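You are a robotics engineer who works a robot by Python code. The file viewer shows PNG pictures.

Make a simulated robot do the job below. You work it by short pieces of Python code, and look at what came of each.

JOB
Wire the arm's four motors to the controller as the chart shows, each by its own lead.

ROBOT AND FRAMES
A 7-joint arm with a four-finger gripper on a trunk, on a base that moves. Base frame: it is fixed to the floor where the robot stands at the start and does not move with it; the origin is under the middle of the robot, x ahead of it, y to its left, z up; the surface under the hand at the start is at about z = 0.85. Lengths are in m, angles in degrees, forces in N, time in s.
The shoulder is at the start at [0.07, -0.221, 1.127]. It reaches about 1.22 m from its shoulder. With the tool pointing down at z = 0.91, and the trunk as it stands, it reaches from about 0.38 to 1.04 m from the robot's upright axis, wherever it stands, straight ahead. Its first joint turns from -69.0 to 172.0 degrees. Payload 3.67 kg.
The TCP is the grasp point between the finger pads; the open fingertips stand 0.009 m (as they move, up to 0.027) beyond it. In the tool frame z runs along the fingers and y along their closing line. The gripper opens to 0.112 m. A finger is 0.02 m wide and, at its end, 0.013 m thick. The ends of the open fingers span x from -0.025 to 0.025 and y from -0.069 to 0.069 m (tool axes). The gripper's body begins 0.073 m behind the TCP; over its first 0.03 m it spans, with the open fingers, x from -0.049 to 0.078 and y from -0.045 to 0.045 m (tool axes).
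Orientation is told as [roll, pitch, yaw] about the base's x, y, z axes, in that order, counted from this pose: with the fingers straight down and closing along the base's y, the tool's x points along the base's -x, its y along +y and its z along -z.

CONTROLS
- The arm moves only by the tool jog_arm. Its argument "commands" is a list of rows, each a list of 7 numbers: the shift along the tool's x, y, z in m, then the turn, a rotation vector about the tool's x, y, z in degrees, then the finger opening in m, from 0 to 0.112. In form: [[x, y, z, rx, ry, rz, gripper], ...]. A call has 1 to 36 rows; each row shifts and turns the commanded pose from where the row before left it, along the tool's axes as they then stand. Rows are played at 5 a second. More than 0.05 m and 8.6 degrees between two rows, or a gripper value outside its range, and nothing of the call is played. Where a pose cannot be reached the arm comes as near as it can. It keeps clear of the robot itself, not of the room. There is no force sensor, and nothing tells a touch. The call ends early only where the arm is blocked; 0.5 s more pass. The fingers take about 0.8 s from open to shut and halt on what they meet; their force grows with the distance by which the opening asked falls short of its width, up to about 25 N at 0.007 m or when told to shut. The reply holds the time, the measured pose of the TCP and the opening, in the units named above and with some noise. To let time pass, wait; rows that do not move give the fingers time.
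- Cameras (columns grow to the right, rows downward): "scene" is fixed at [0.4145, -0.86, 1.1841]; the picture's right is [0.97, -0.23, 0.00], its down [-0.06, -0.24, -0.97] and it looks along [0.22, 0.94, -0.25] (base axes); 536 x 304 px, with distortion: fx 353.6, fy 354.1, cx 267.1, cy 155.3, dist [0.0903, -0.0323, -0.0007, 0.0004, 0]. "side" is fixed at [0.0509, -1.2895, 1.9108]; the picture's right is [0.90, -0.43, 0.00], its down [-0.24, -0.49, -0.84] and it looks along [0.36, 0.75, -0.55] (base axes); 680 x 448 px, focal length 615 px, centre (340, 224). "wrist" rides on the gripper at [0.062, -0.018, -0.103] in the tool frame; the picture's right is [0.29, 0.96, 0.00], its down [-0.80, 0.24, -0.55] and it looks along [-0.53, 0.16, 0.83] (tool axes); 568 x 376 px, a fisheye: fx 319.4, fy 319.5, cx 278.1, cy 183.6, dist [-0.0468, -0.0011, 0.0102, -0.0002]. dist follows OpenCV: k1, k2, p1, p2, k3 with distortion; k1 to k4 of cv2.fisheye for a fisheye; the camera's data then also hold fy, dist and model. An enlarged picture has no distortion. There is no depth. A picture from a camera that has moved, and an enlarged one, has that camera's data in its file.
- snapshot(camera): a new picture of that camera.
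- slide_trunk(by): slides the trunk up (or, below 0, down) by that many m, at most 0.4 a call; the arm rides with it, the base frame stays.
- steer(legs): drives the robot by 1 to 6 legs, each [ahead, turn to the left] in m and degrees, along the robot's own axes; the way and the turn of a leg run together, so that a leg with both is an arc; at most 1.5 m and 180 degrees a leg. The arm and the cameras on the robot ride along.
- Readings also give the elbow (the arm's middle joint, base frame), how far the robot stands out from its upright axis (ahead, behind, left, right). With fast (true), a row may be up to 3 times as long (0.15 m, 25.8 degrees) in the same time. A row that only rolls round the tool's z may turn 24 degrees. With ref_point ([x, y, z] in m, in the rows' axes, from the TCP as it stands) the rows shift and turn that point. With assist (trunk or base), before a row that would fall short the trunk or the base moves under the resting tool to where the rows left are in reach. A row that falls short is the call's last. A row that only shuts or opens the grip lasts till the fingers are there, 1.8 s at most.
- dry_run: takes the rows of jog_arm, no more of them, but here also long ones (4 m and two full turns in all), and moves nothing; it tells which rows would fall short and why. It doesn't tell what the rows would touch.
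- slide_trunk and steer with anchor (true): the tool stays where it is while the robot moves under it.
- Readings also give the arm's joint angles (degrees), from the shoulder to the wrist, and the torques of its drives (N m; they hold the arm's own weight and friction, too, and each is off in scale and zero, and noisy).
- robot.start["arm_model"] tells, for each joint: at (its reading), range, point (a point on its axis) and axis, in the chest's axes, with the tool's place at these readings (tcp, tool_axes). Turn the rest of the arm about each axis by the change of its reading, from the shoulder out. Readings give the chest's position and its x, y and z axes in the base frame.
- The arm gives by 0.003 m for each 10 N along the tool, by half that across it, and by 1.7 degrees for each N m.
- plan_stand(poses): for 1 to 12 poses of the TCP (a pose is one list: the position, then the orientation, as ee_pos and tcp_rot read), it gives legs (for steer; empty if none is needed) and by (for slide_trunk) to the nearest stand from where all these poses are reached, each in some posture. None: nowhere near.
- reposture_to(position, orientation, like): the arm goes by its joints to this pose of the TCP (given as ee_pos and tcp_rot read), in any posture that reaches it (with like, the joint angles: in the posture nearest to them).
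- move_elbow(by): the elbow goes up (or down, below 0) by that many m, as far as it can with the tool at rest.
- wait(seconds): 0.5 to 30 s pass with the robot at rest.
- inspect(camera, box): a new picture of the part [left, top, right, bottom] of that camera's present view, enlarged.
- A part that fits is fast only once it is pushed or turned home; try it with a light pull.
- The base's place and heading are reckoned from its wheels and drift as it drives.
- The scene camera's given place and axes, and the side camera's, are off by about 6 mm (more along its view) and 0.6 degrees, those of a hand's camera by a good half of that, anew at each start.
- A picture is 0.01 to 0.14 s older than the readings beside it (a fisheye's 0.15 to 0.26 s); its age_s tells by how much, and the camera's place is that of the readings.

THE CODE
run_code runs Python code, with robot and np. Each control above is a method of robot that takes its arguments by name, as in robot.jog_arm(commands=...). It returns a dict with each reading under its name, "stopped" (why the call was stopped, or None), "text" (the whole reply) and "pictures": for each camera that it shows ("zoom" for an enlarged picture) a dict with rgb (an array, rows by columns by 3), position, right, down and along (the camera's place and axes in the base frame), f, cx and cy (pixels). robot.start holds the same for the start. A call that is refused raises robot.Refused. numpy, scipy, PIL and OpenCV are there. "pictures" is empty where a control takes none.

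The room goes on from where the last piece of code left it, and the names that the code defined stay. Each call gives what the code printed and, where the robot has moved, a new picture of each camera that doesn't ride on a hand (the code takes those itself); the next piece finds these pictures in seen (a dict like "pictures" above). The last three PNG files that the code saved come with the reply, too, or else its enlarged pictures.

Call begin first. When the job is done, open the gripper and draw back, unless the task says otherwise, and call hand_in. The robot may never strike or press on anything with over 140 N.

Request:
begin()

```text
The code runs in /workdir/runs/start0.
time_s: 0.0
ee_pos: [0.4515, 0.2925, 1.2455]
tcp_rot: [0.0, 0.0, 0.0]
finger_gap: 0.1121
joint angles: [128.4, 0.4, 93.4, 96.1, 128.6, 89.1, -83.5]
joint torques: [33.39, 8.66, 17.45, -6.81, 0.16, 0.46, -0.61]
elbow: [0.4762, -0.1889, 1.4503]
trunk travel left (down, up): [-0.575, 0.265]
robot x, y, heading: [0.0005, 0.0007, 0.2]
stands out: [0.563, 0.28, 0.37, 0.3]
chest position: [0.0001, -0.001, 1.1274]
chest axes: [[1.0, 0.0, -0.0002], [0.0, 1.0, 0.0001], [0.0002, -0.0001, 1.0]]
at 0 s; pictures: scene, side
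```

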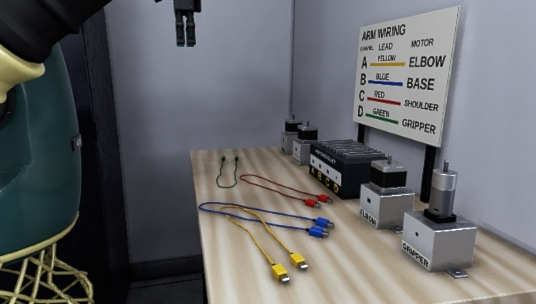

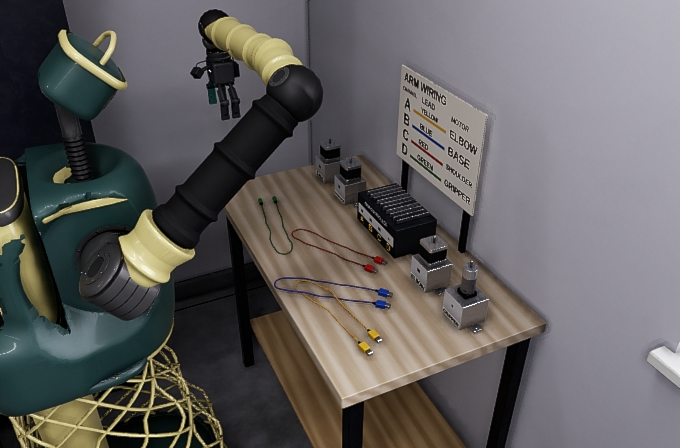

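```python
import numpy as np, cv2, json
from PIL import Image
print(robot.start.keys())
print(robot.start['text'])
print(robot.start['arm_model'])
for k,v in robot.start['pictures'].items():
    print(k,{a:b for a,b in v.items() if a!='rgb'})
r=robot.inspect(camera='scene',box=[340,0,480,160]); Image.fromarray(r['pictures']['zoom']['rgb']).save('a.png')
print(r['text']); print({a:b for a,b in r['pictures']['zoom'].items() if a!='rgb'}, r['pictures']['zoom']['rgb'].shape)
r=robot.inspect(camera='scene',box=[270,100,490,290]); Image.fromarray(r['pictures']['zoom']['rgb']).save('b.png')
r=robot.snapshot(camera='wrist'); Image.fromarray(r['pictures']['wrist']['rgb']).save('c.png')
print({a:b for a,b in r['pictures']['wrist'].items() if a!='rgb'})
```

```text
dict_keys(['stopped', 'text', 'time_s', 'ee_pos', 'tcp_rot', 'finger_gap', 'joint angles', 'joint torques', 'elbow', 'trunk travel left (down, up)', 'robot x, y, heading', 'stands out', 'chest position', 'chest axes', 'pictures', 'arm_model'])
time_s: 0.0
ee_pos: [0.4515, 0.2925, 1.2455]
tcp_rot: [0.0, 0.0, 0.0]
finger_gap: 0.1121
joint angles: [128.4, 0.4, 93.4, 96.1, 128.6, 89.1, -83.5]
joint torques: [33.39, 8.66, 17.45, -6.81, 0.16, 0.46, -0.61]
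elbow: [0.4762, -0.1889, 1.4503]
trunk travel left (down, up): [-0.575, 0.265]
robot x, y, heading: [0.0005, 0.0007, 0.2]
stands out: [0.563, 0.28, 0.37, 0.3]
chest position: [0.0001, -0.001, 1.1274]
chest axes: [[1.0, 0.0, -0.0002], [0.0, 1.0, 0.0001], [0.0002, -0.0001, 1.0]]
{'at': [128.43, 0.43, 93.38, 96.08, 128.58, 89.12, -83.48], 'range': [[-66.0, 170.0], [-23.0, 147.0], [-147.0, 147.0], [2.0, 144.0], [-164.0, 164.0], [-115.0, 115.0], [-172.0, 172.0]], 'point': [[0.0698, -0.1361, 0.0001], [0.0698, -0.2214, 0.0001], [0.192, -0.2225, 0.0971], [0.476, -0.1888, 0.3252], [0.4869, -0.0326, 0.3457], [0.4498, 0.2917, 0.3407], [0.4498, 0.2917, 0.2857]], 'axis': [[0.0, -1.0, 0.0001], [0.6217, -0.0001, -0.7833], [0.7832, -0.0074, 0.6217], [-0.621, -0.0589, 0.7816], [-0.1135, 0.9934, -0.0154], [-0.9935, -0.1135, -0.0001], [0.0001, 0.0, -1.0]], 'slides': [False, False, False, False, False, False, False], 'tcp': [0.4499, 0.2917, 0.1192], 'tool_axes': [[-1.0, -0.0001, -0.0001], [-0.0001, 1.0, 0.0], [0.0001, 0.0, -1.0]]}
scene {'position': array([ 0.4145, -0.86  ,  1.1841]), 'right': array([ 0.9742, -0.2257,  0.    ]), 'down': array([-0.0561, -0.2423, -0.9686]), 'along': array([ 0.2186,  0.9436, -0.2487]), 'f': 353.6, 'cx': 267.1, 'cy': 155.3, 'fy': 354.1, 'dist': array([ 0.0903, -0.0323, -0.0007,  0.0004,  0.    ]), 'model': 'radial', 'age_s': 0.029}
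wrist {'position': array([0.3873, 0.2728, 1.3479]), 'right': array([-0.2883,  0.9575,  0.0013]), 'down': array([0.7974, 0.2394, 0.554 ]), 'along': array([ 0.5301,  0.1607, -0.8325]), 'f': 319.4, 'cx': 278.1, 'cy': 183.6, 'fy': 319.5, 'dist': array([-0.0468, -0.0011,  0.0102, -0.0002]), 'model': 'fisheye', 'age_s': 0.161}
side {'position': array([ 0.0509, -1.2895,  1.9108]), 'right': array([ 0.9009, -0.4341,  0.    ]), 'down': array([-0.2384, -0.4949, -0.8356]), 'along': array([ 0.3627,  0.7528, -0.5493]), 'f': 615.4, 'cx': 340.0, 'cy': 224.0, 'age_s': 0.03}
1.95 times; it has an f, cx and cy of its own
{'position': array([ 0.4145, -0.86  ,  1.1841]), 'right': array([ 0.9742, -0.2257,  0.    ]), 'down': array([-0.0561, -0.2423, -0.9686]), 'along': array([ 0.2186,  0.9436, -0.2487]), 'f': 690.7, 'cx': 11.6, 'cy': 297.0, 'age_s': 0.029} (306, 536, 3)
{'position': array([0.3873, 0.2728, 1.3479]), 'right': array([-0.2883,  0.9575,  0.0013]), 'down': array([0.7974, 0.2394, 0.554 ]), 'along': array([ 0.5301,  0.1607, -0.8325]), 'f': 319.4, 'cx': 278.1, 'cy': 183.6, 'fy': 319.5, 'dist': array([-0.0468, -0.0011,  0.0102, -0.0002]), 'model': 'fisheye', 'age_s': 0.161}
at 0 s; pictures: a.png, b.png, c.png
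```

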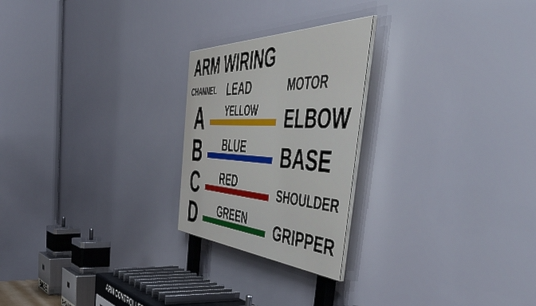

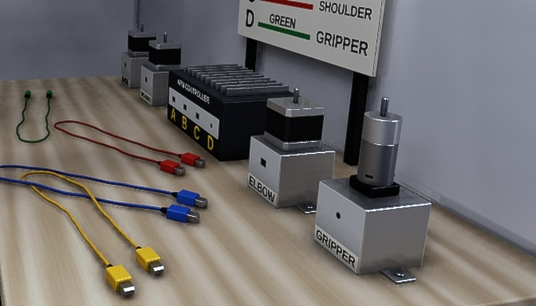

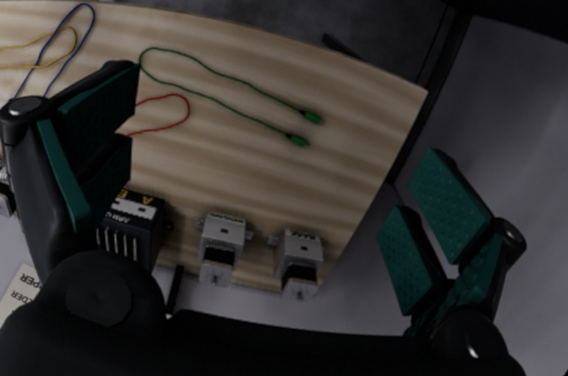

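```python
def save(rgb,name,scale=1,rot=False):
    im=Image.fromarray(np.ascontiguousarray(rgb))
    if rot: im=im.rotate(180)
    if scale!=1: im=im.resize((int(im.width*scale),int(im.height*scale)),Image.LANCZOS)
    im.save(name)
def zoom(cam,box,name=None,scale=1.6,rot=False):
    r=robot.inspect(camera=cam,box=box); p=r['pictures']['zoom']
    if name: save(p['rgb'],name,scale,rot)
    return p
zoom('scene',[255,235,335,295],'a.png')
zoom('scene',[275,180,355,245],'b.png')
zoom('scene',[275,115,385,205],'c.png')
```

```text
at 0 s; pictures: a.png, b.png, c.png
```

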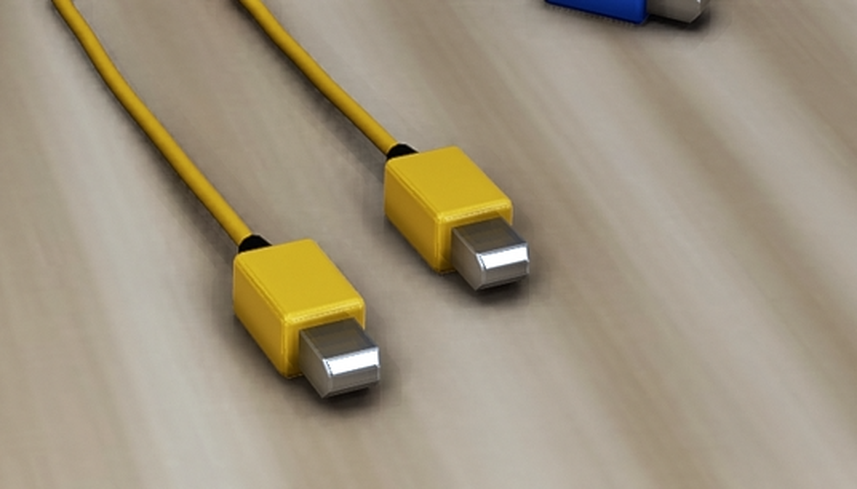

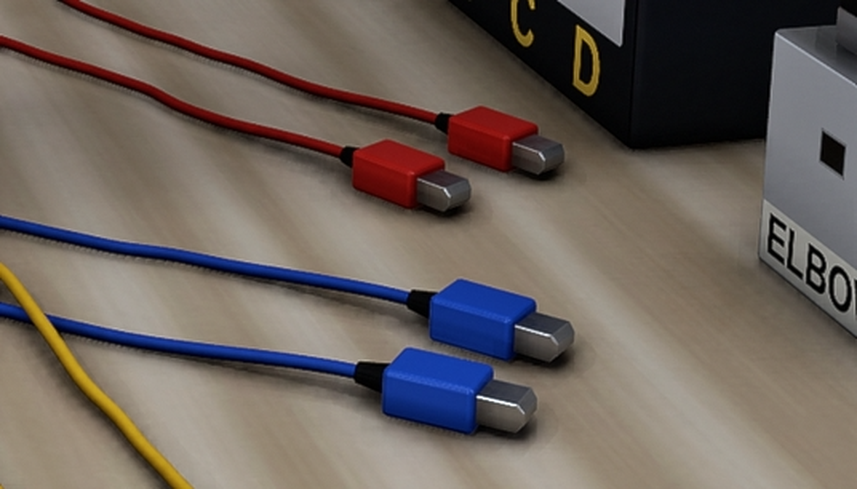

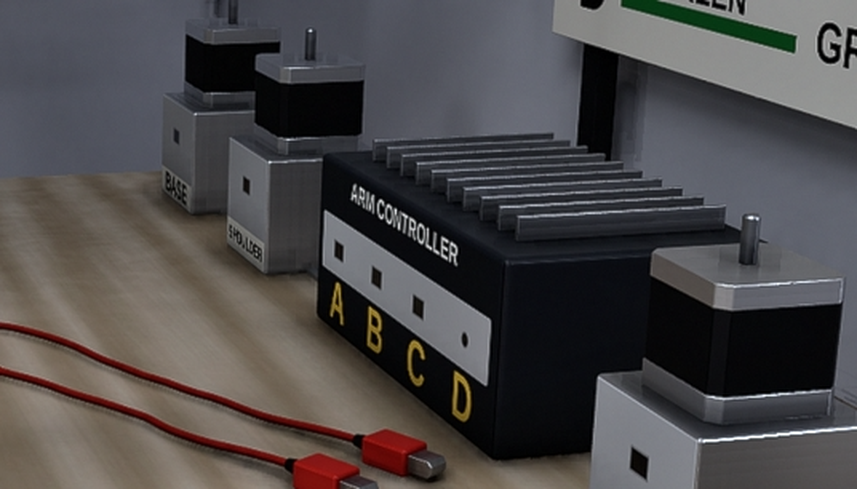

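```python
zoom('side',[240,170,420,370],'a.png')
zoom('wrist',[90,170,340,310],'b.png',rot=True)
zoom('wrist',[260,90,350,160],'c.png',rot=True)
```

```text
at 0 s; pictures: a.png, b.png, c.png
```

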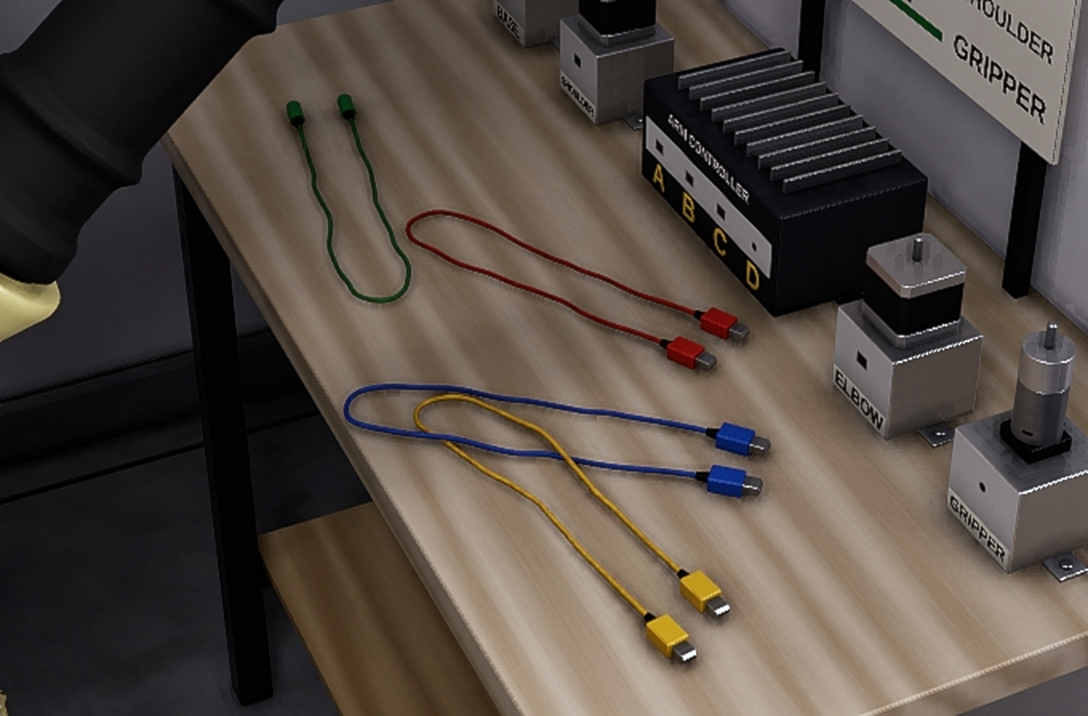

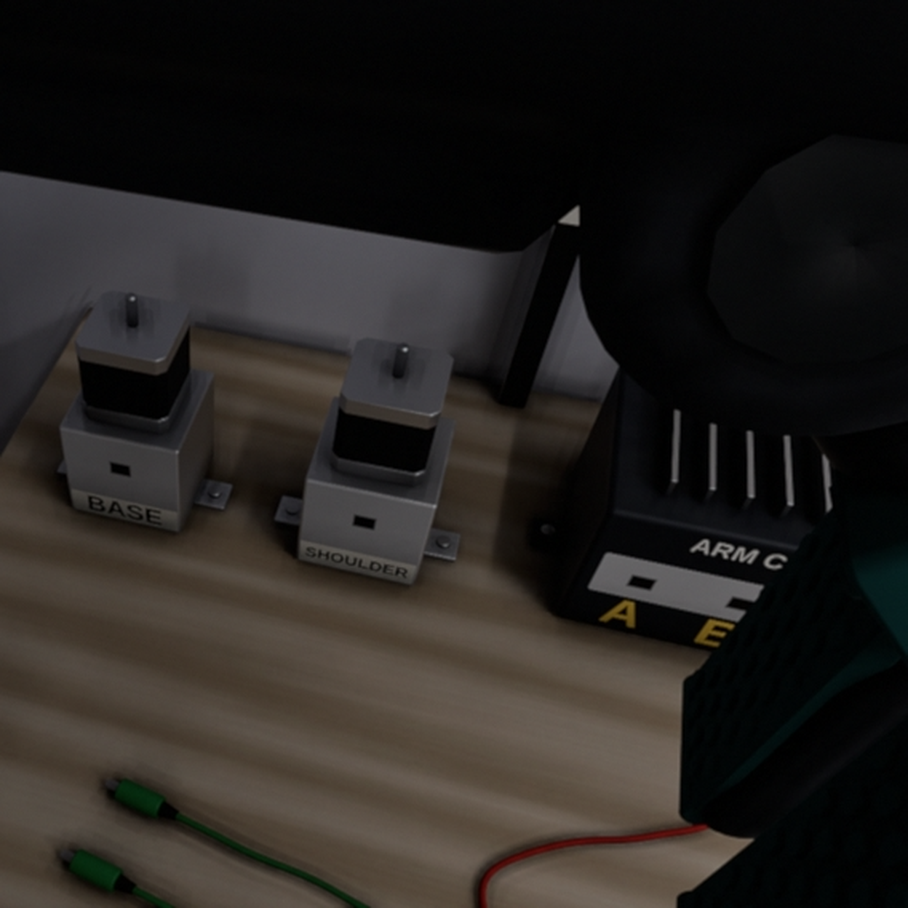

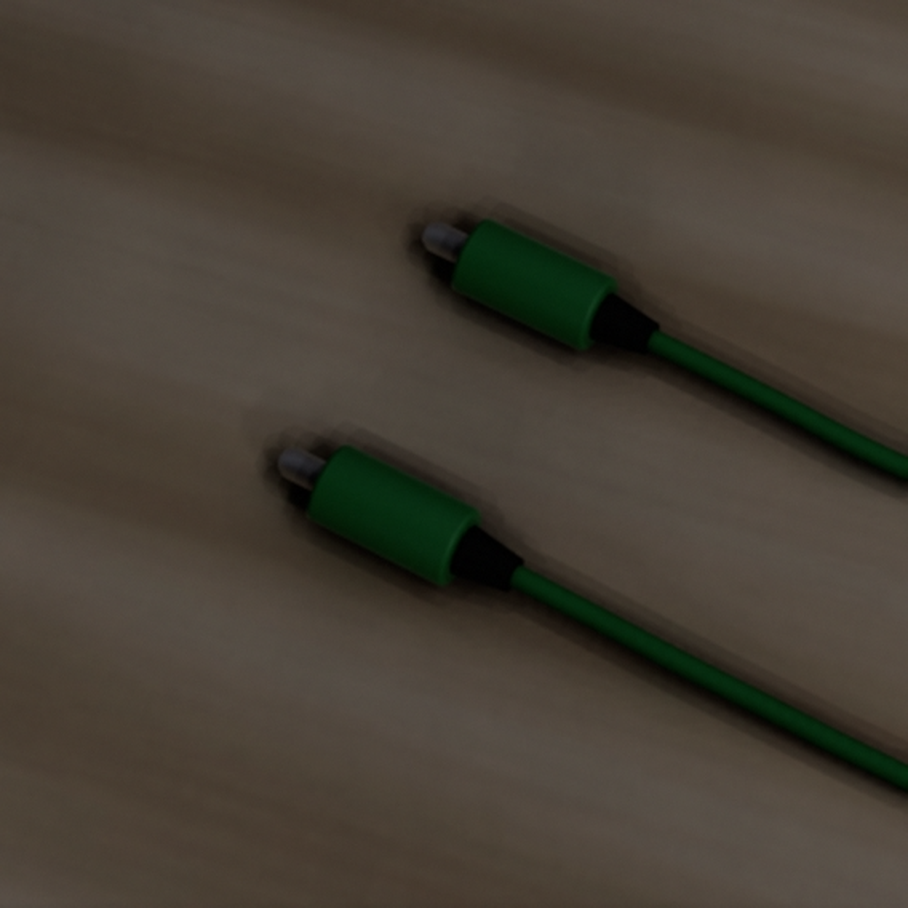

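```python
from scipy.spatial.transform import Rotation as Rot
from scipy.optimize import least_squares
np.set_printoptions(precision=4,suppress=True,linewidth=150)
R0=np.diag([-1.,1,-1])
def Rof(rpy): return Rot.from_euler('xyz',rpy,degrees=True).as_matrix()@R0
def rpyof(R): return Rot.from_matrix(R@R0.T).as_euler('xyz',degrees=True)
def camR(p): return np.stack([p['right'],p['down'],p['along']],1)
def ray(p,uv):
    u,v=uv; fx=p['f']; fy=p.get('fy',fx)
    K=np.array([[fx,0,p['cx']],[0,fy,p['cy']],[0,0,1.]])
    if p.get('model')=='fisheye':
        x,y=cv2.fisheye.undistortPoints(np.array([[[u,v]]],float),K,np.array(p['dist'],float))[0,0]
    elif p.get('model')=='radial':
        x,y=cv2.undistortPoints(np.array([[[u,v]]],float),K,np.array(p['dist'],float))[0,0]
    else: x,y=(u-p['cx'])/fx,(v-p['cy'])/fy
    d=camR(p)@np.array([x,y,1]); return np.array(p['position']),d/np.linalg.norm(d)
def proj(p,X):
    X=np.atleast_2d(X).astype(float); c=(X-p['position'])@camR(p)
    fx=p['f']; fy=p.get('fy',fx); K=np.array([[fx,0,p['cx']],[0,fy,p['cy']],[0,0,1.]])
    if p.get('model')=='fisheye':
        return cv2.fisheye.projectPoints(c[None],np.zeros(3),np.zeros(3),K,np.array(p['dist'],float))[0][0]
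    if p.get('model')=='radial':
        return cv2.projectPoints(c,np.zeros(3),np.zeros(3),K,np.array(p['dist'],float))[0][:,0]
    return np.stack([fx*c[:,0]/c[:,2]+p['cx'],fy*c[:,1]/c[:,2]+p['cy']],1)
def onz(p,uv,z):
    o,d=ray(p,uv); return o+d*(z-o[2])/d[2]
def tri(obs):
    A=np.zeros((3,3));b=np.zeros(3)
    for p,uv in obs:
        o,d=ray(p,uv);M=np.eye(3)-np.outer(d,d);A+=M;b+=M@o
    X=np.linalg.solve(A,b); return X,[np.linalg.norm(np.cross(X-ray(p,uv)[0],ray(p,uv)[1])) for p,uv in obs]
S=robot.start['pictures']
for n,uv in dict(y1=(366,347),y2=(374,334),b1=(381,304),b2=(383,292),r1=(369,268),r2=(378,260),g1=(261,201),g2=(275,200)).items():
    print(n,onz(S['side'],uv,0.857))
for n,uv in dict(c1=(343,401),c2=(546,322),c3=(225,205),c4=(352,152)).items():
    print(n,onz(S['side'],uv,0.85))
print('grip sock',tri([(S['side'],(452,306)),(S['scene'],(414,231))]))
print('elbow sock',tri([(S['side'],(419,270)),(S['scene'],(373,197))]))
for i in range(5):
    r=robot.snapshot(camera='wrist'); print(r.keys()); print(r['text'], r['pictures']['wrist']['position'], r['pictures']['wrist']['along'])
```

```text
y1 [ 0.5704 -0.3545  0.857 ]
y2 [ 0.6088 -0.3236  0.857 ]
b1 [ 0.6783 -0.2331  0.857 ]
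b2 [ 0.7067 -0.1927  0.857 ]
r1 [ 0.7224 -0.0836  0.857 ]
r2 [ 0.7633 -0.0615  0.857 ]
g1 [0.5715 0.3927 0.857 ]
g2 [0.6155 0.3787 0.857 ]
c1 [ 0.4519 -0.4722  0.85  ]
c2 [ 1.0245 -0.4676  0.85  ]
c3 [0.4596 0.4313 0.85  ]
c4 [1.0098 0.5952 0.85  ]
grip sock (array([ 0.8054, -0.3528,  0.8961]), [np.float64(0.006363544156305935), np.float64(0.006363544156305751)])
elbow sock (array([ 0.8065, -0.2019,  0.9034]), [np.float64(0.0027535032437553627), np.float64(0.0027535032437552443)])
dict_keys(['stopped', 'text', 'taken', 'pictures'])
taken [0.3873 0.2728 1.3479] [ 0.5301  0.1607 -0.8325]
dict_keys(['stopped', 'text', 'taken', 'pictures'])
taken [0.3873 0.2728 1.3479] [ 0.5301  0.1607 -0.8325]
dict_keys(['stopped', 'text', 'taken', 'pictures'])
taken [0.3873 0.2728 1.3479] [ 0.5301  0.1607 -0.8325]
dict_keys(['stopped', 'text', 'taken', 'pictures'])
taken [0.3873 0.2728 1.3479] [ 0.5301  0.1607 -0.8325]
dict_keys(['stopped', 'text', 'taken', 'pictures'])
taken [0.3873 0.2728 1.3479] [ 0.5301  0.1607 -0.8325]
at 0 s; pictures: none, as the robot has not moved
```

```python
for i in range(6):
    r=robot.wait(seconds=0.5); 
    w=robot.snapshot(camera='wrist')['pictures']['wrist']
    print(r['time_s'],r['ee_pos'],r['tcp_rot'],r['finger_gap'],r['joint angles'],r['joint torques'],w['position'],w['along'])
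print(r['text'])
print(robot.plan_stand(poses=[[0.8,0.45,0.92,0,0,0],[0.8,-0.36,0.92,0,0,0],[0.57,-0.355,0.875,0,0,-70],[0.57,0.39,0.875,0,0,80],[0.76,-0.06,0.875,0,0,-50]]))
```

```text
0.5 [0.4514, 0.2925, 1.2455] [0.0, 0.0, 0.0] 0.1121 [128.4, 0.4, 93.4, 96.1, 128.6, 89.1, -83.5] [33.75, 8.06, 17.1, -6.22, 0.07, 0.32, -0.46] [0.3873 0.2727 1.3479] [ 0.5301  0.1608 -0.8325]
1.0 [0.4515, 0.2925, 1.2455] [0.0, 0.0, 0.0] 0.1121 [128.4, 0.4, 93.4, 96.1, 128.6, 89.1, -83.5] [32.63, 8.39, 16.62, -5.89, 0.1, 0.38, -0.61] [0.3873 0.2728 1.3479] [ 0.5301  0.1608 -0.8325]
1.5 [0.4515, 0.2925, 1.2455] [0.0, 0.0, 0.0] 0.1121 [128.4, 0.4, 93.4, 96.1, 128.6, 89.1, -83.5] [32.73, 7.64, 16.93, -6.56, 0.15, 0.41, -0.55] [0.3873 0.2728 1.3479] [ 0.5301  0.1607 -0.8325]
2.0 [0.4515, 0.2925, 1.2455] [0.0, 0.0, 0.0] 0.1121 [128.4, 0.4, 93.4, 96.1, 128.6, 89.1, -83.5] [32.44, 8.21, 17.28, -7.1, 0.07, 0.39, -0.55] [0.3873 0.2728 1.3479] [ 0.5301  0.1608 -0.8325]
2.5 [0.4515, 0.2925, 1.2455] [0.0, 0.0, 0.0] 0.1121 [128.4, 0.4, 93.4, 96.1, 128.6, 89.1, -83.5] [32.71, 7.66, 17.15, -6.19, 0.12, 0.37, -0.56] [0.3873 0.2728 1.3479] [ 0.5301  0.1607 -0.8325]
3.1 [0.4515, 0.2925, 1.2455] [0.0, 0.0, 0.0] 0.1121 [128.4, 0.4, 93.4, 96.1, 128.6, 89.1, -83.5] [33.53, 7.27, 16.53, -6.86, 0.15, 0.38, -0.58] [0.3873 0.2728 1.3479] [ 0.5301  0.1607 -0.8325]
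time_s: 3.1
ee_pos: [0.4515, 0.2925, 1.2455]
tcp_rot: [0.0, 0.0, 0.0]
finger_gap: 0.1121
joint angles: [128.4, 0.4, 93.4, 96.1, 128.6, 89.1, -83.5]
joint torques: [33.53, 7.27, 16.53, -6.86, 0.15, 0.38, -0.58]
elbow: [0.4762, -0.1889, 1.4503]
trunk travel left (down, up): [-0.575, 0.265]
robot x, y, heading: [0.0005, 0.0007, 0.2]
stands out: [0.563, 0.28, 0.37, 0.3]
chest position: [0.0001, -0.001, 1.1274]
chest axes: [[1.0, 0.0, -0.0002], [0.0, 1.0, 0.0001], [0.0002, -0.0001, 1.0]]
{'stopped': None, 'text': 'legs: [[0.0, 45.0], [0.2121, 0.0], [0.0, -45.0]]\nby: 0.0', 'legs': [[0.0, 45.0], [0.2121, 0.0], [0.0, -45.0]], 'by': 0.0, 'pictures': {}}
at 3 s; pictures: scene, side
```

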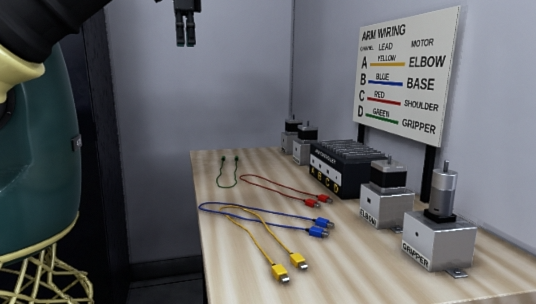

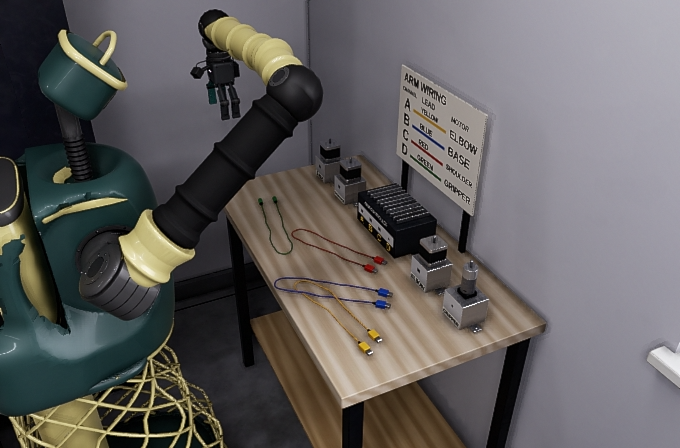

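```python
from scipy.spatial.transform import Slerp
class St: pass
st=St(); st.p=np.array(r['ee_pos']); st.R=Rof(r['tcp_rot']); st.g=0.112; st.last=r
def mkrows(p0,Ra,p1,Rb,g0,g1,step=0.03,ang=7.0,n=None):
    dp=np.array(p1)-p0; rv=Rot.from_matrix(Ra.T@Rb).as_rotvec()
    if n is None: n=int(max(1,np.ceil(np.linalg.norm(dp)/step-1e-9),np.ceil(np.degrees(np.linalg.norm(rv))/ang-1e-9)))
    rows=[];Rc=Ra.copy();dR=Rot.from_rotvec(rv/n).as_matrix()
    for i in range(n):
        rows.append([float(v) for v in list(Rc.T@dp/n)+list(np.degrees(rv/n))+[g1]]); Rc=Rc@dR
    return rows
def show(r):
    print('t',r['time_s'],'pos',r['ee_pos'],'rot',r['tcp_rot'],'gap',r['finger_gap'],'q',r['joint angles'],'stop',r['stopped'])
def move(p=None,rpy=None,g=None,step=0.03,ang=7.0,R=None,v=True,n=None,hold=0):
    p=st.p.copy() if p is None else np.array(p,float)
    Rb=R if R is not None else (st.R if rpy is None else Rof(rpy))
    g=st.g if g is None else g
    rows=mkrows(st.p,st.R,p,Rb,st.g,g,step,ang,n)+[[0,0,0,0,0,0,g]]*hold
    for i in range(0,len(rows),36):
        r=robot.jog_arm(commands=rows[i:i+36])
        if r['stopped']: break
    st.last=r; st.g=g
    if r['stopped']:
        print('STOPPED',r['text']); st.p=np.array(r['ee_pos']); st.R=Rof(r['tcp_rot'])
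    else: st.p=p; st.R=Rb
    if v: show(r); print('   err mm',(np.array(r['ee_pos'])-p)*1000,'deg',np.degrees(Rot.from_matrix(Rof(r['tcp_rot'])@Rb.T).as_rotvec()))
    return r
def dry(wps):
    p,R=st.p,st.R; rows=[]
    for q,rpy in wps:
        rows+=mkrows(p,R,q,Rof(rpy),st.g,st.g,n=1); p=np.array(q,float);R=Rof(rpy)
    t=robot.dry_run(commands=rows)['text']; print(wps[-1],t); return t
for wp in [([0.8,0.45,0.92],[0,0,0]),([0.8,0.45,0.92],[0,-10,0]),([0.8,-0.36,0.92],[0,0,0]),([0.57,-0.355,0.875],[0,0,-70]),([0.57,0.39,0.875],[0,0,80]),([0.76,-0.06,0.875],[0,0,-50])]:
    dry([wp])
```

```text
([0.8, 0.45, 0.92], [0, 0, 0]) would fall short: row 1 (row 1: joint 2 at its end (1 is at the shoulder); short by 0.037 m and 0.0 degrees; no clear posture reaches the last pose from here; it does with the base 0.1 m ahead and 0.0 to the left; it does with the tool turned by [30.0, 0.0, 0.0] degrees about the base axes; with assist the robot looks for a place from which the rows are in reach)
([0.8, 0.45, 0.92], [0, -10, 0]) would fall short: row 1 (row 1: joint 2 at its end (1 is at the shoulder); short by 0.007 m and 0.0 degrees; no clear posture reaches the last pose from here; it does with the base 0.1 m ahead and 0.0 to the left; it does with the tool turned by [15.0, 0.0, 3.0] degrees about the base axes; with assist the robot looks for a place from which the rows are in reach)
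([0.8, -0.36, 0.92], [0, 0, 0]) every row is in reach
([0.57, -0.355, 0.875], [0, 0, -70]) every row is in reach
([0.57, 0.39, 0.875], [0, 0, 80]) every row is in reach
([0.76, -0.06, 0.875], [0, 0, -50]) every row is in reach
at 3 s; pictures: scene, side
```

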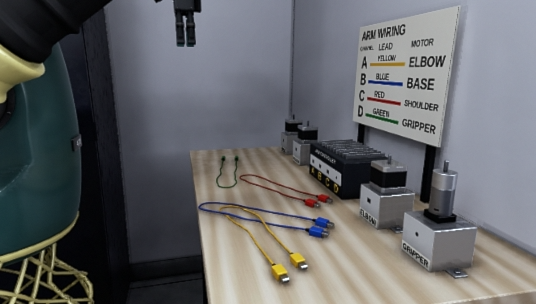

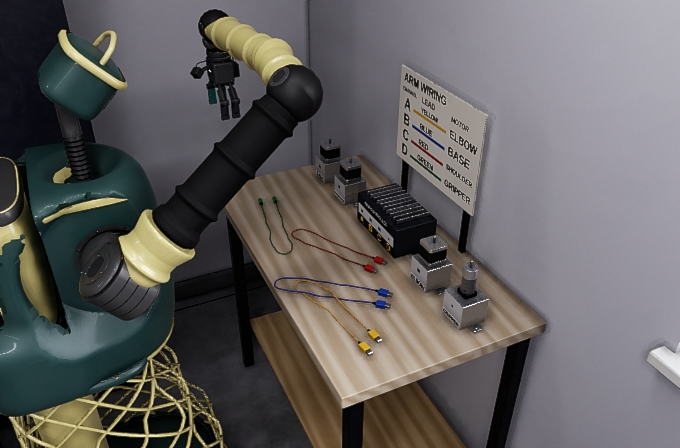

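```python
def wsnap(name=None,scale=1.8,gain=1.5):
    p=robot.snapshot(camera='wrist')['pictures']['wrist']
    if name: save(bright(p['rgb'],gain),name,scale,True)
    return p
def bright(rgb,g=1.5): return (255*(rgb/255.)**(1/g)).astype(np.uint8)
def zoomat(cam,X,half,name=None,scale=1.6,gain=1.0):
    p=robot.snapshot(camera=cam)['pictures'][cam]
    u,v=proj(p,X)[0]; H,W=p['rgb'].shape[:2]
    hw,hh=(half,half*H/W) if cam!='wrist' else (half,half)
    box=[int(max(0,u-hw)),int(max(0,v-hh)),int(min(W,u+hw)),int(min(H,v+hh))]
    z=robot.inspect(camera=cam,box=box)['pictures']['zoom']
    if name: save(bright(z['rgb'],gain),name,scale,cam=='wrist')
    return z
move([0.55,0.0,1.12],[0,0,0])
move([0.56,-0.3,1.0],[0,0,0],hold=2)
z=zoomat('scene',st.p+[0,0,0.05],130,'a.png',gain=1.6)
w0=wsnap('b.png')
move(g=0.018,hold=3)
wsnap('c.png');
```

```text
t 5.9 pos [0.549, -0.0023, 1.1205] rot [0.2, 0.1, 0.1] gap 0.1121 q [119.2, 33.4, 84.4, 119.3, 116.5, 87.5, -95.9] stop None
   err mm [-1.  -2.3  0.5] deg [0.1999 0.1002 0.0998]
t 9.4 pos [0.5586, -0.3022, 0.9999] rot [0.0, -0.1, 0.0] gap 0.1121 q [115.1, 68.3, 74.4, 128.0, 102.0, 90.6, -121.5] stop None
   err mm [-1.4 -2.2 -0.1] deg [ 0.  -0.1  0. ]
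t 11.6 pos [0.5583, -0.3017, 0.9996] rot [0.2, 0.1, 0.1] gap 0.0186 q [115.1, 68.3, 74.4, 128.1, 102.0, 90.5, -121.4] stop None
   err mm [-1.7 -1.7 -0.4] deg [0.1999 0.1002 0.0998]
at 12 s; pictures: scene, side, a.png, b.png, c.png
```

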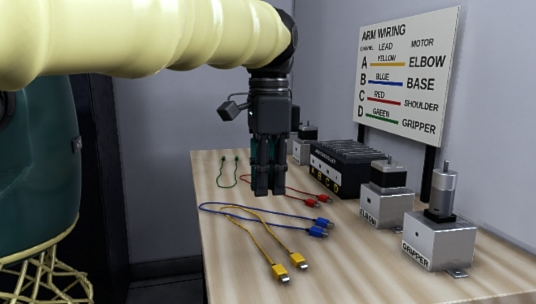

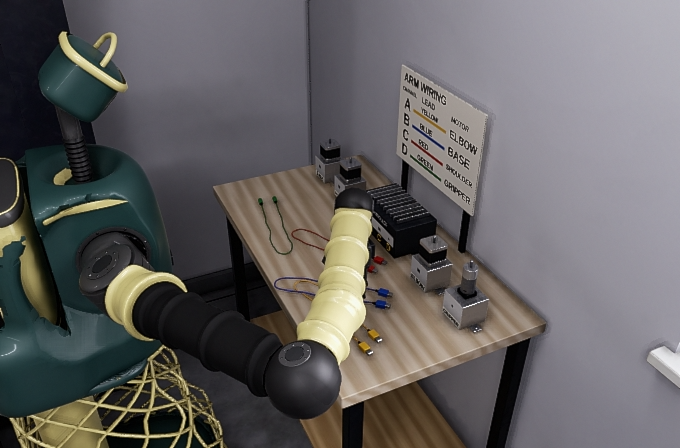

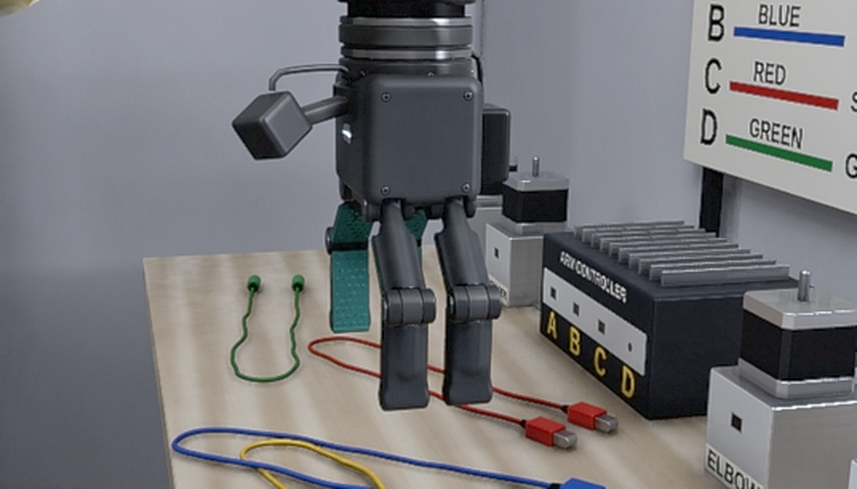

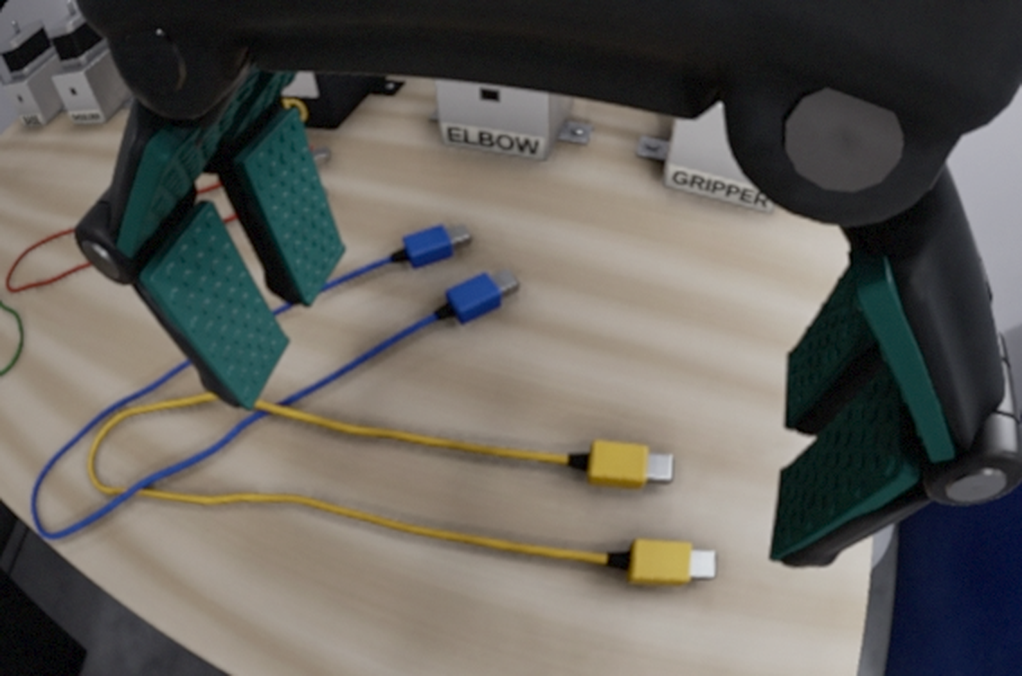

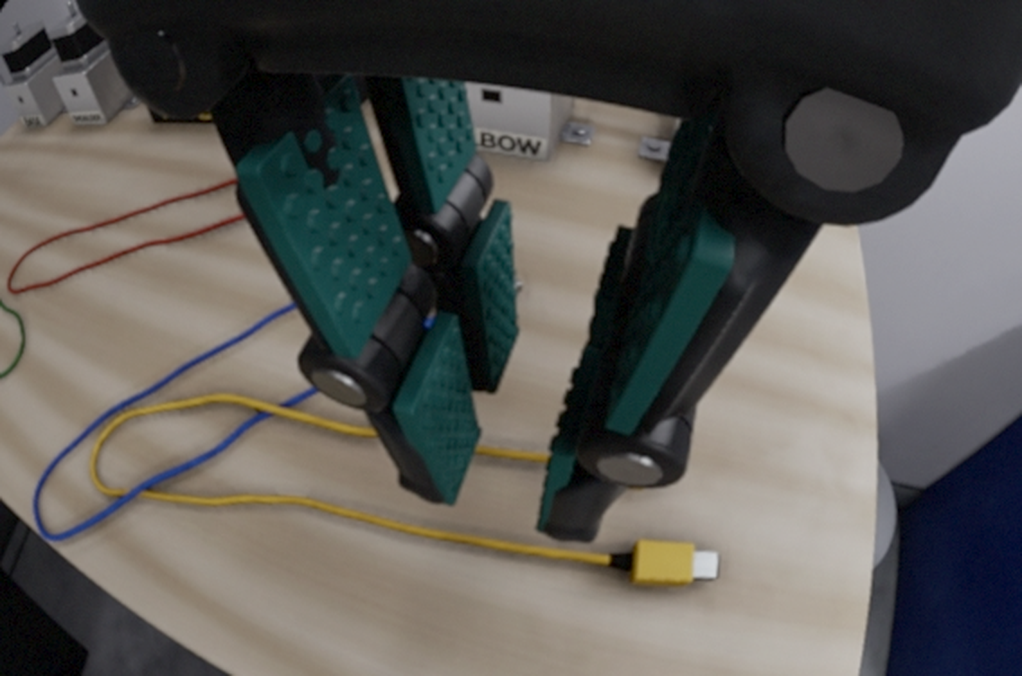

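```python
def overlay(p,pts,name,scale=1.6,gain=1.0,rot=False,lines=None,col=(255,0,255)):
    im=cv2.resize(bright(p['rgb'],gain),None,fx=scale,fy=scale,interpolation=cv2.INTER_CUBIC)
    if pts is not None and len(pts):
        for u,v in proj(p,np.array(pts)):
            cv2.drawMarker(im,(int(round((u+.5)*scale-.5)),int(round((v+.5)*scale-.5))),col,cv2.MARKER_CROSS,9,1)
    for L in (lines or []):
        q=(proj(p,np.array(L))+.5)*scale-.5
        cv2.polylines(im,[np.round(q*16).astype(np.int32)],False,col,1,cv2.LINE_AA,4)
    save(im,name,1,rot)
def cur():
    r=st.last; return np.array(r['ee_pos']),Rof(r['tcp_rot'])
P,R=cur()
z=zoomat('scene',P+[0,0,0.0],45)
overlay(z,[P+R@[x,y,zz] for x in(-.025,-.005,.005,.025) for y in(-.009,) for zz in (0,0.027)],'a.png',gain=1.6)
z=zoomat('wrist',P+R@[0,0,0.01],80)
overlay(z,[P+R@[x,y,zz] for x in(-.025,-.005,.005,.025) for y in(-.0093,.0093) for zz in (0,0.027)],'b.png',gain=1.6,rot=True)
zoom('scene',[195,190,275,235],'c.png')
```

```text
at 12 s; pictures: a.png, b.png, c.png
```

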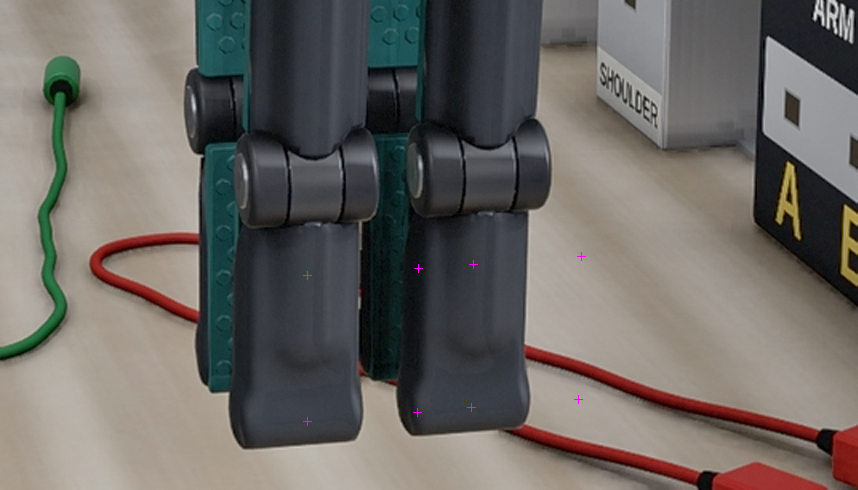

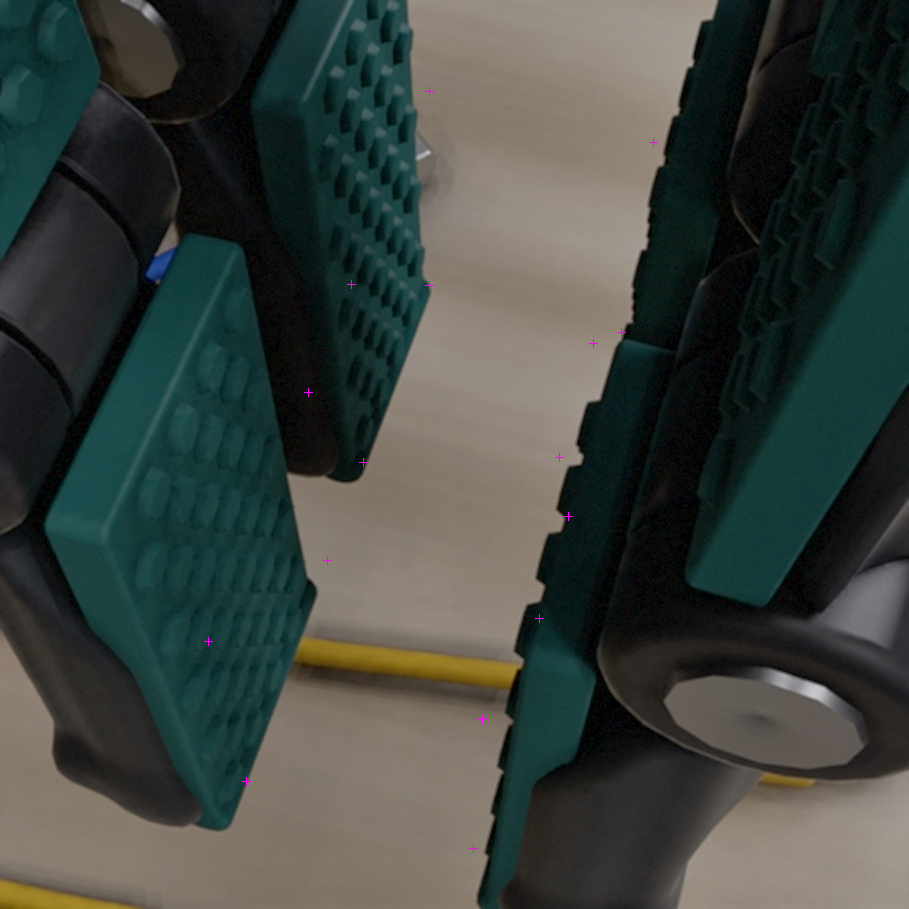

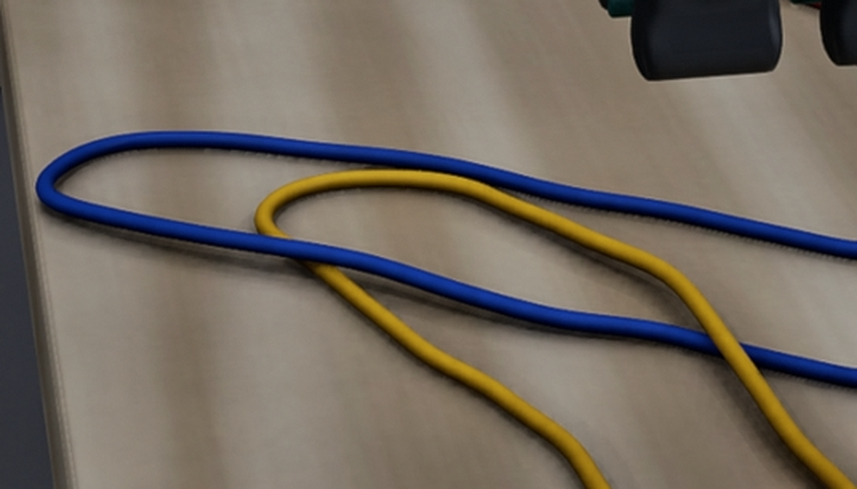

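```python
move([0.6,0.0,1.06],[0,-10,0],g=0.112)
move([0.66,0.36,1.02],[0,-25,0],hold=2)
w1=wsnap('a.png')
z=zoomat('wrist',[0.81,0.37,0.9],90,'b.png',gain=1.5)
print({a:b for a,b in z.items() if a!='rgb'},z['rgb'].shape)
```

```text
t 14.4 pos [0.5988, 0.0009, 1.0604] rot [0.0, -9.7, -0.2] gap 0.1115 q [115.4, 32.7, 81.0, 120.6, 101.1, 83.1, -93.8] stop None
   err mm [-1.2  0.9  0.4] deg [ 0.0005  0.3    -0.2   ]
t 18.0 pos [0.6595, 0.3595, 1.0174] rot [-0.3, -25.1, -0.1] gap 0.1115 q [112.2, -8.3, 78.4, 88.1, 87.5, 79.0, -82.9] stop None
   err mm [-0.5 -0.5 -2.6] deg [-0.2719 -0.0998 -0.227 ]
{'position': array([0.5586, 0.3416, 1.0844]), 'right': array([-0.2572,  0.9584, -0.124 ]), 'down': array([0.4888, 0.2397, 0.8388]), 'along': array([ 0.8336,  0.1551, -0.5301]), 'f': 922.6, 'cx': 334.5, 'cy': 369.1, 'age_s': 0.167} (568, 568, 3)
at 18 s; pictures: scene, side, a.png, b.png
```

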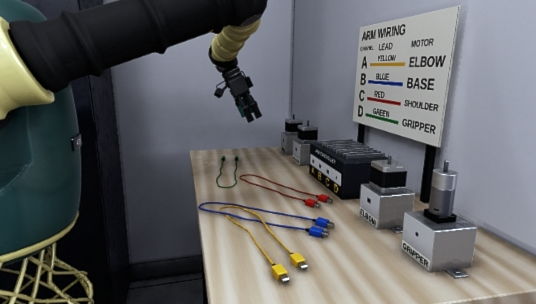

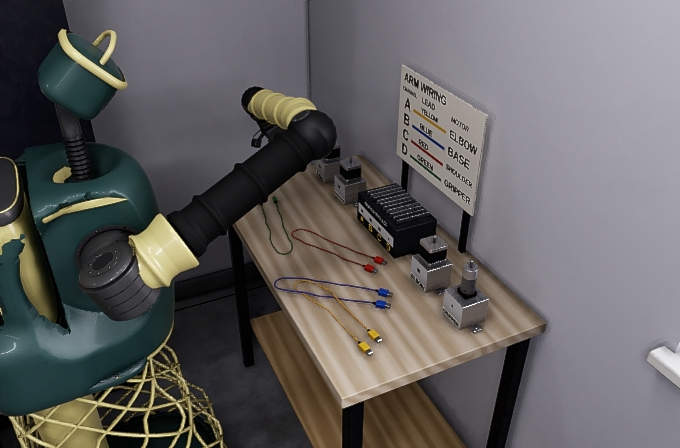

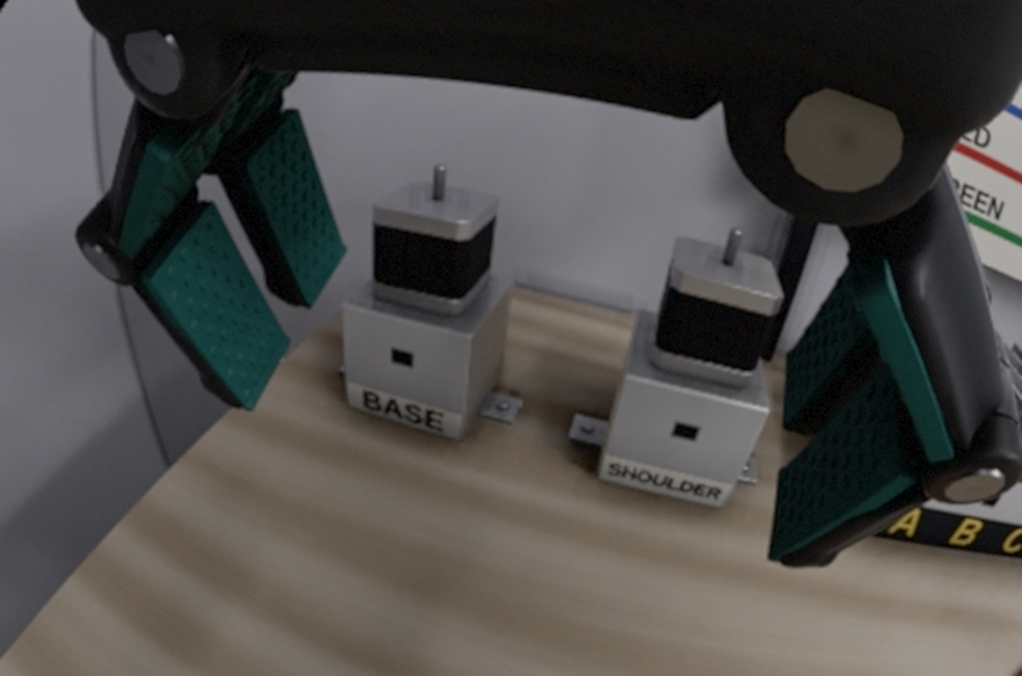

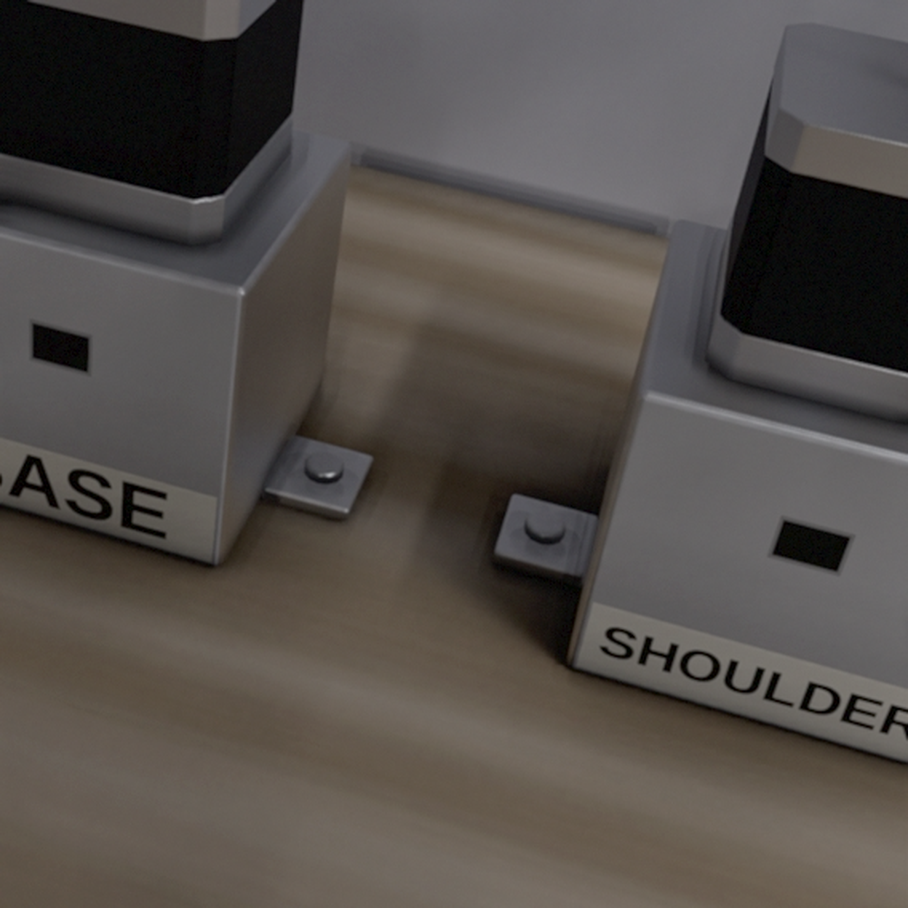

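```python
def un(p,uv,scale=1.6,rot=True):
    H,W=p['rgb'].shape[:2]; u=(uv[0]+.5)/scale-.5; v=(uv[1]+.5)/scale-.5
    return (W-1-u,H-1-v) if rot else (u,v)
print(tri([(z,un(z,(60,347))),(w0,un(w0,(20,103),1.8))]))
print(tri([(z,un(z,(811,546))),(w0,un(w0,(74,91),1.8))]))
print(onz(z,un(z,(60,347)),0.897),onz(z,un(z,(811,546)),0.897),onz(z,un(z,(217,563)),0.85),onz(z,un(z,(570,665)),0.85))
for wp in [([0.785,0.45,0.915],[0,0,0]),([0.785,0.45,0.96],[0,0,0]),([0.785,0.45,0.915],[0,-5,0]),([0.785,0.31,0.915],[0,0,0])]:
    dry([wp])
print(st.last['text'])
```

```text
(array([0.8053, 0.4556, 0.8975]), [np.float64(0.002414198737413466), np.float64(0.0024141987374132617)])
(array([0.8054, 0.2923, 0.9014]), [np.float64(0.0011612371928781259), np.float64(0.001161237192878594)])
[0.81  0.457 0.897] [0.8094 0.2914 0.897 ] [0.8074 0.4157 0.85  ] [0.8067 0.3318 0.85  ]
([0.785, 0.45, 0.915], [0, 0, 0]) would fall short: row 1 (row 1: joint 2 at its end (1 is at the shoulder); short by 0.017 m and 2.0 degrees; no clear posture reaches the last pose from here; it does with the base 0.1 m ahead and 0.0 to the left; it does with the tool turned by [11.0, -11.0, 0.0] degrees about the base axes; with assist the robot looks for a place from which the rows are in reach)
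([0.785, 0.45, 0.96], [0, 0, 0]) would fall short: row 1 (row 1: joint 2 at its end (1 is at the shoulder); short by 0.015 m and 2.0 degrees; no clear posture reaches the last pose from here; it does with the base 0.1 m ahead and 0.0 to the left; it does with the tool turned by [11.0, -11.0, 0.0] degrees about the base axes; with assist the robot looks for a place from which the rows are in reach)
([0.785, 0.45, 0.915], [0, -5, 0]) would fall short: row 1 (row 1: joint 2 at its end (1 is at the shoulder); short by 0.007 m and 1.0 degrees; no clear posture reaches the last pose from here; it does with the base 0.1 m ahead and 0.0 to the left; it does with the tool turned by [15.0, 0.0, 1.0] degrees about the base axes; with assist the robot looks for a place from which the rows are in reach)
([0.785, 0.31, 0.915], [0, 0, 0]) every row is in reach
time_s: 18.0
ee_pos: [0.6595, 0.3595, 1.0174]
tcp_rot: [-0.3, -25.1, -0.1]
finger_gap: 0.1115
joint angles: [112.2, -8.3, 78.4, 88.1, 87.5, 79.0, -82.9]
joint torques: [41.91, 5.52, 20.03, -2.29, -0.58, 0.37, -0.53]
elbow: [0.5429, -0.1092, 1.3112]
joints allow a turn about the tool's z of: [250.0, -80.0]
trunk travel left (down, up): [-0.575, 0.265]
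robot x, y, heading: [0.0005, 0.0007, 0.2]
stands out: [0.687, 0.28, 0.438, 0.3]
chest position: [-0.001, -0.0009, 1.1276]
chest axes: [[1.0, 0.0002, -0.0002], [-0.0002, 1.0, 0.0003], [0.0002, -0.0003, 1.0]]
at 18 s; pictures: scene, side
```

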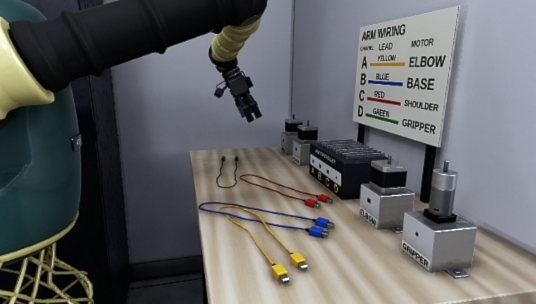

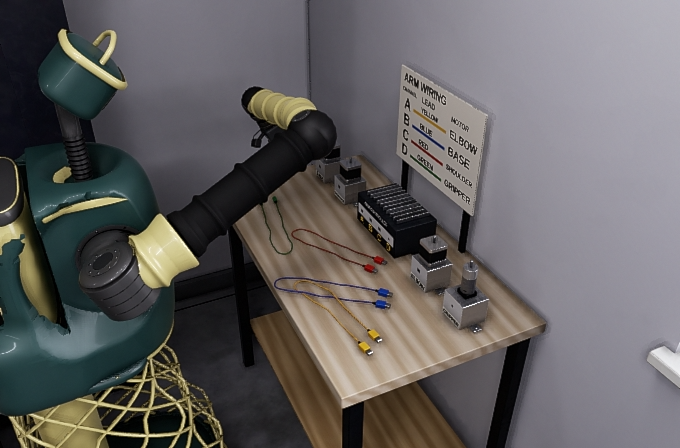

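```python
move([0.62,0.15,1.08],[0,-10,0])
r=robot.steer(legs=[[0,20]],anchor=True); print(r['text'])
st.last=r; st.p=np.array(r['ee_pos']); st.R=Rof(r['tcp_rot'])
for wp in [([0.785,0.456,0.915],[0,0,0]),([0.785,0.456,1.0],[0,0,0]),([0.785,-0.36,0.915],[0,0,0]),([0.57,-0.355,0.875],[0,0,-70]),([0.57,0.39,0.875],[0,0,80]),([0.76,-0.06,0.875],[0,0,-50])]:
    dry([wp])
```

```text
t 20.0 pos [0.6194, 0.1474, 1.0823] rot [0.1, -10.0, 0.1] gap 0.1115 q [114.3, 16.1, 84.1, 107.4, 102.6, 84.1, -90.2] stop None
   err mm [-0.6 -2.6  2.3] deg [0.0985 0.0001 0.1174]
time_s: 23.6
ee_pos: [0.6186, 0.145, 1.0817]
tcp_rot: [0.2, -9.8, -0.1]
finger_gap: 0.1115
joint angles: [117.5, 38.8, 79.4, 118.4, 102.2, 87.2, -82.7]
joint torques: [37.54, -9.14, 18.36, -2.54, -0.12, 0.49, -0.63]
elbow: [0.6028, -0.3321, 1.3159]
trunk travel left (down, up): [-0.574, 0.266]
robot x, y, heading: [0.0004, 0.0019, 19.7]
stands out: [0.679, 0.28, 0.3, 0.603]
chest position: [0.0004, -0.0008, 1.1243]
chest axes: [[0.9405, 0.3399, -0.0002], [-0.3399, 0.9405, 0.0005], [0.0003, -0.0004, 1.0]]
([0.785, 0.456, 0.915], [0, 0, 0]) every row is in reach
([0.785, 0.456, 1.0], [0, 0, 0]) every row is in reach
([0.785, -0.36, 0.915], [0, 0, 0]) every row is in reach
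([0.57, -0.355, 0.875], [0, 0, -70]) every row is in reach
([0.57, 0.39, 0.875], [0, 0, 80]) every row is in reach
([0.76, -0.06, 0.875], [0, 0, -50]) every row is in reach
at 24 s; pictures: scene, side
```

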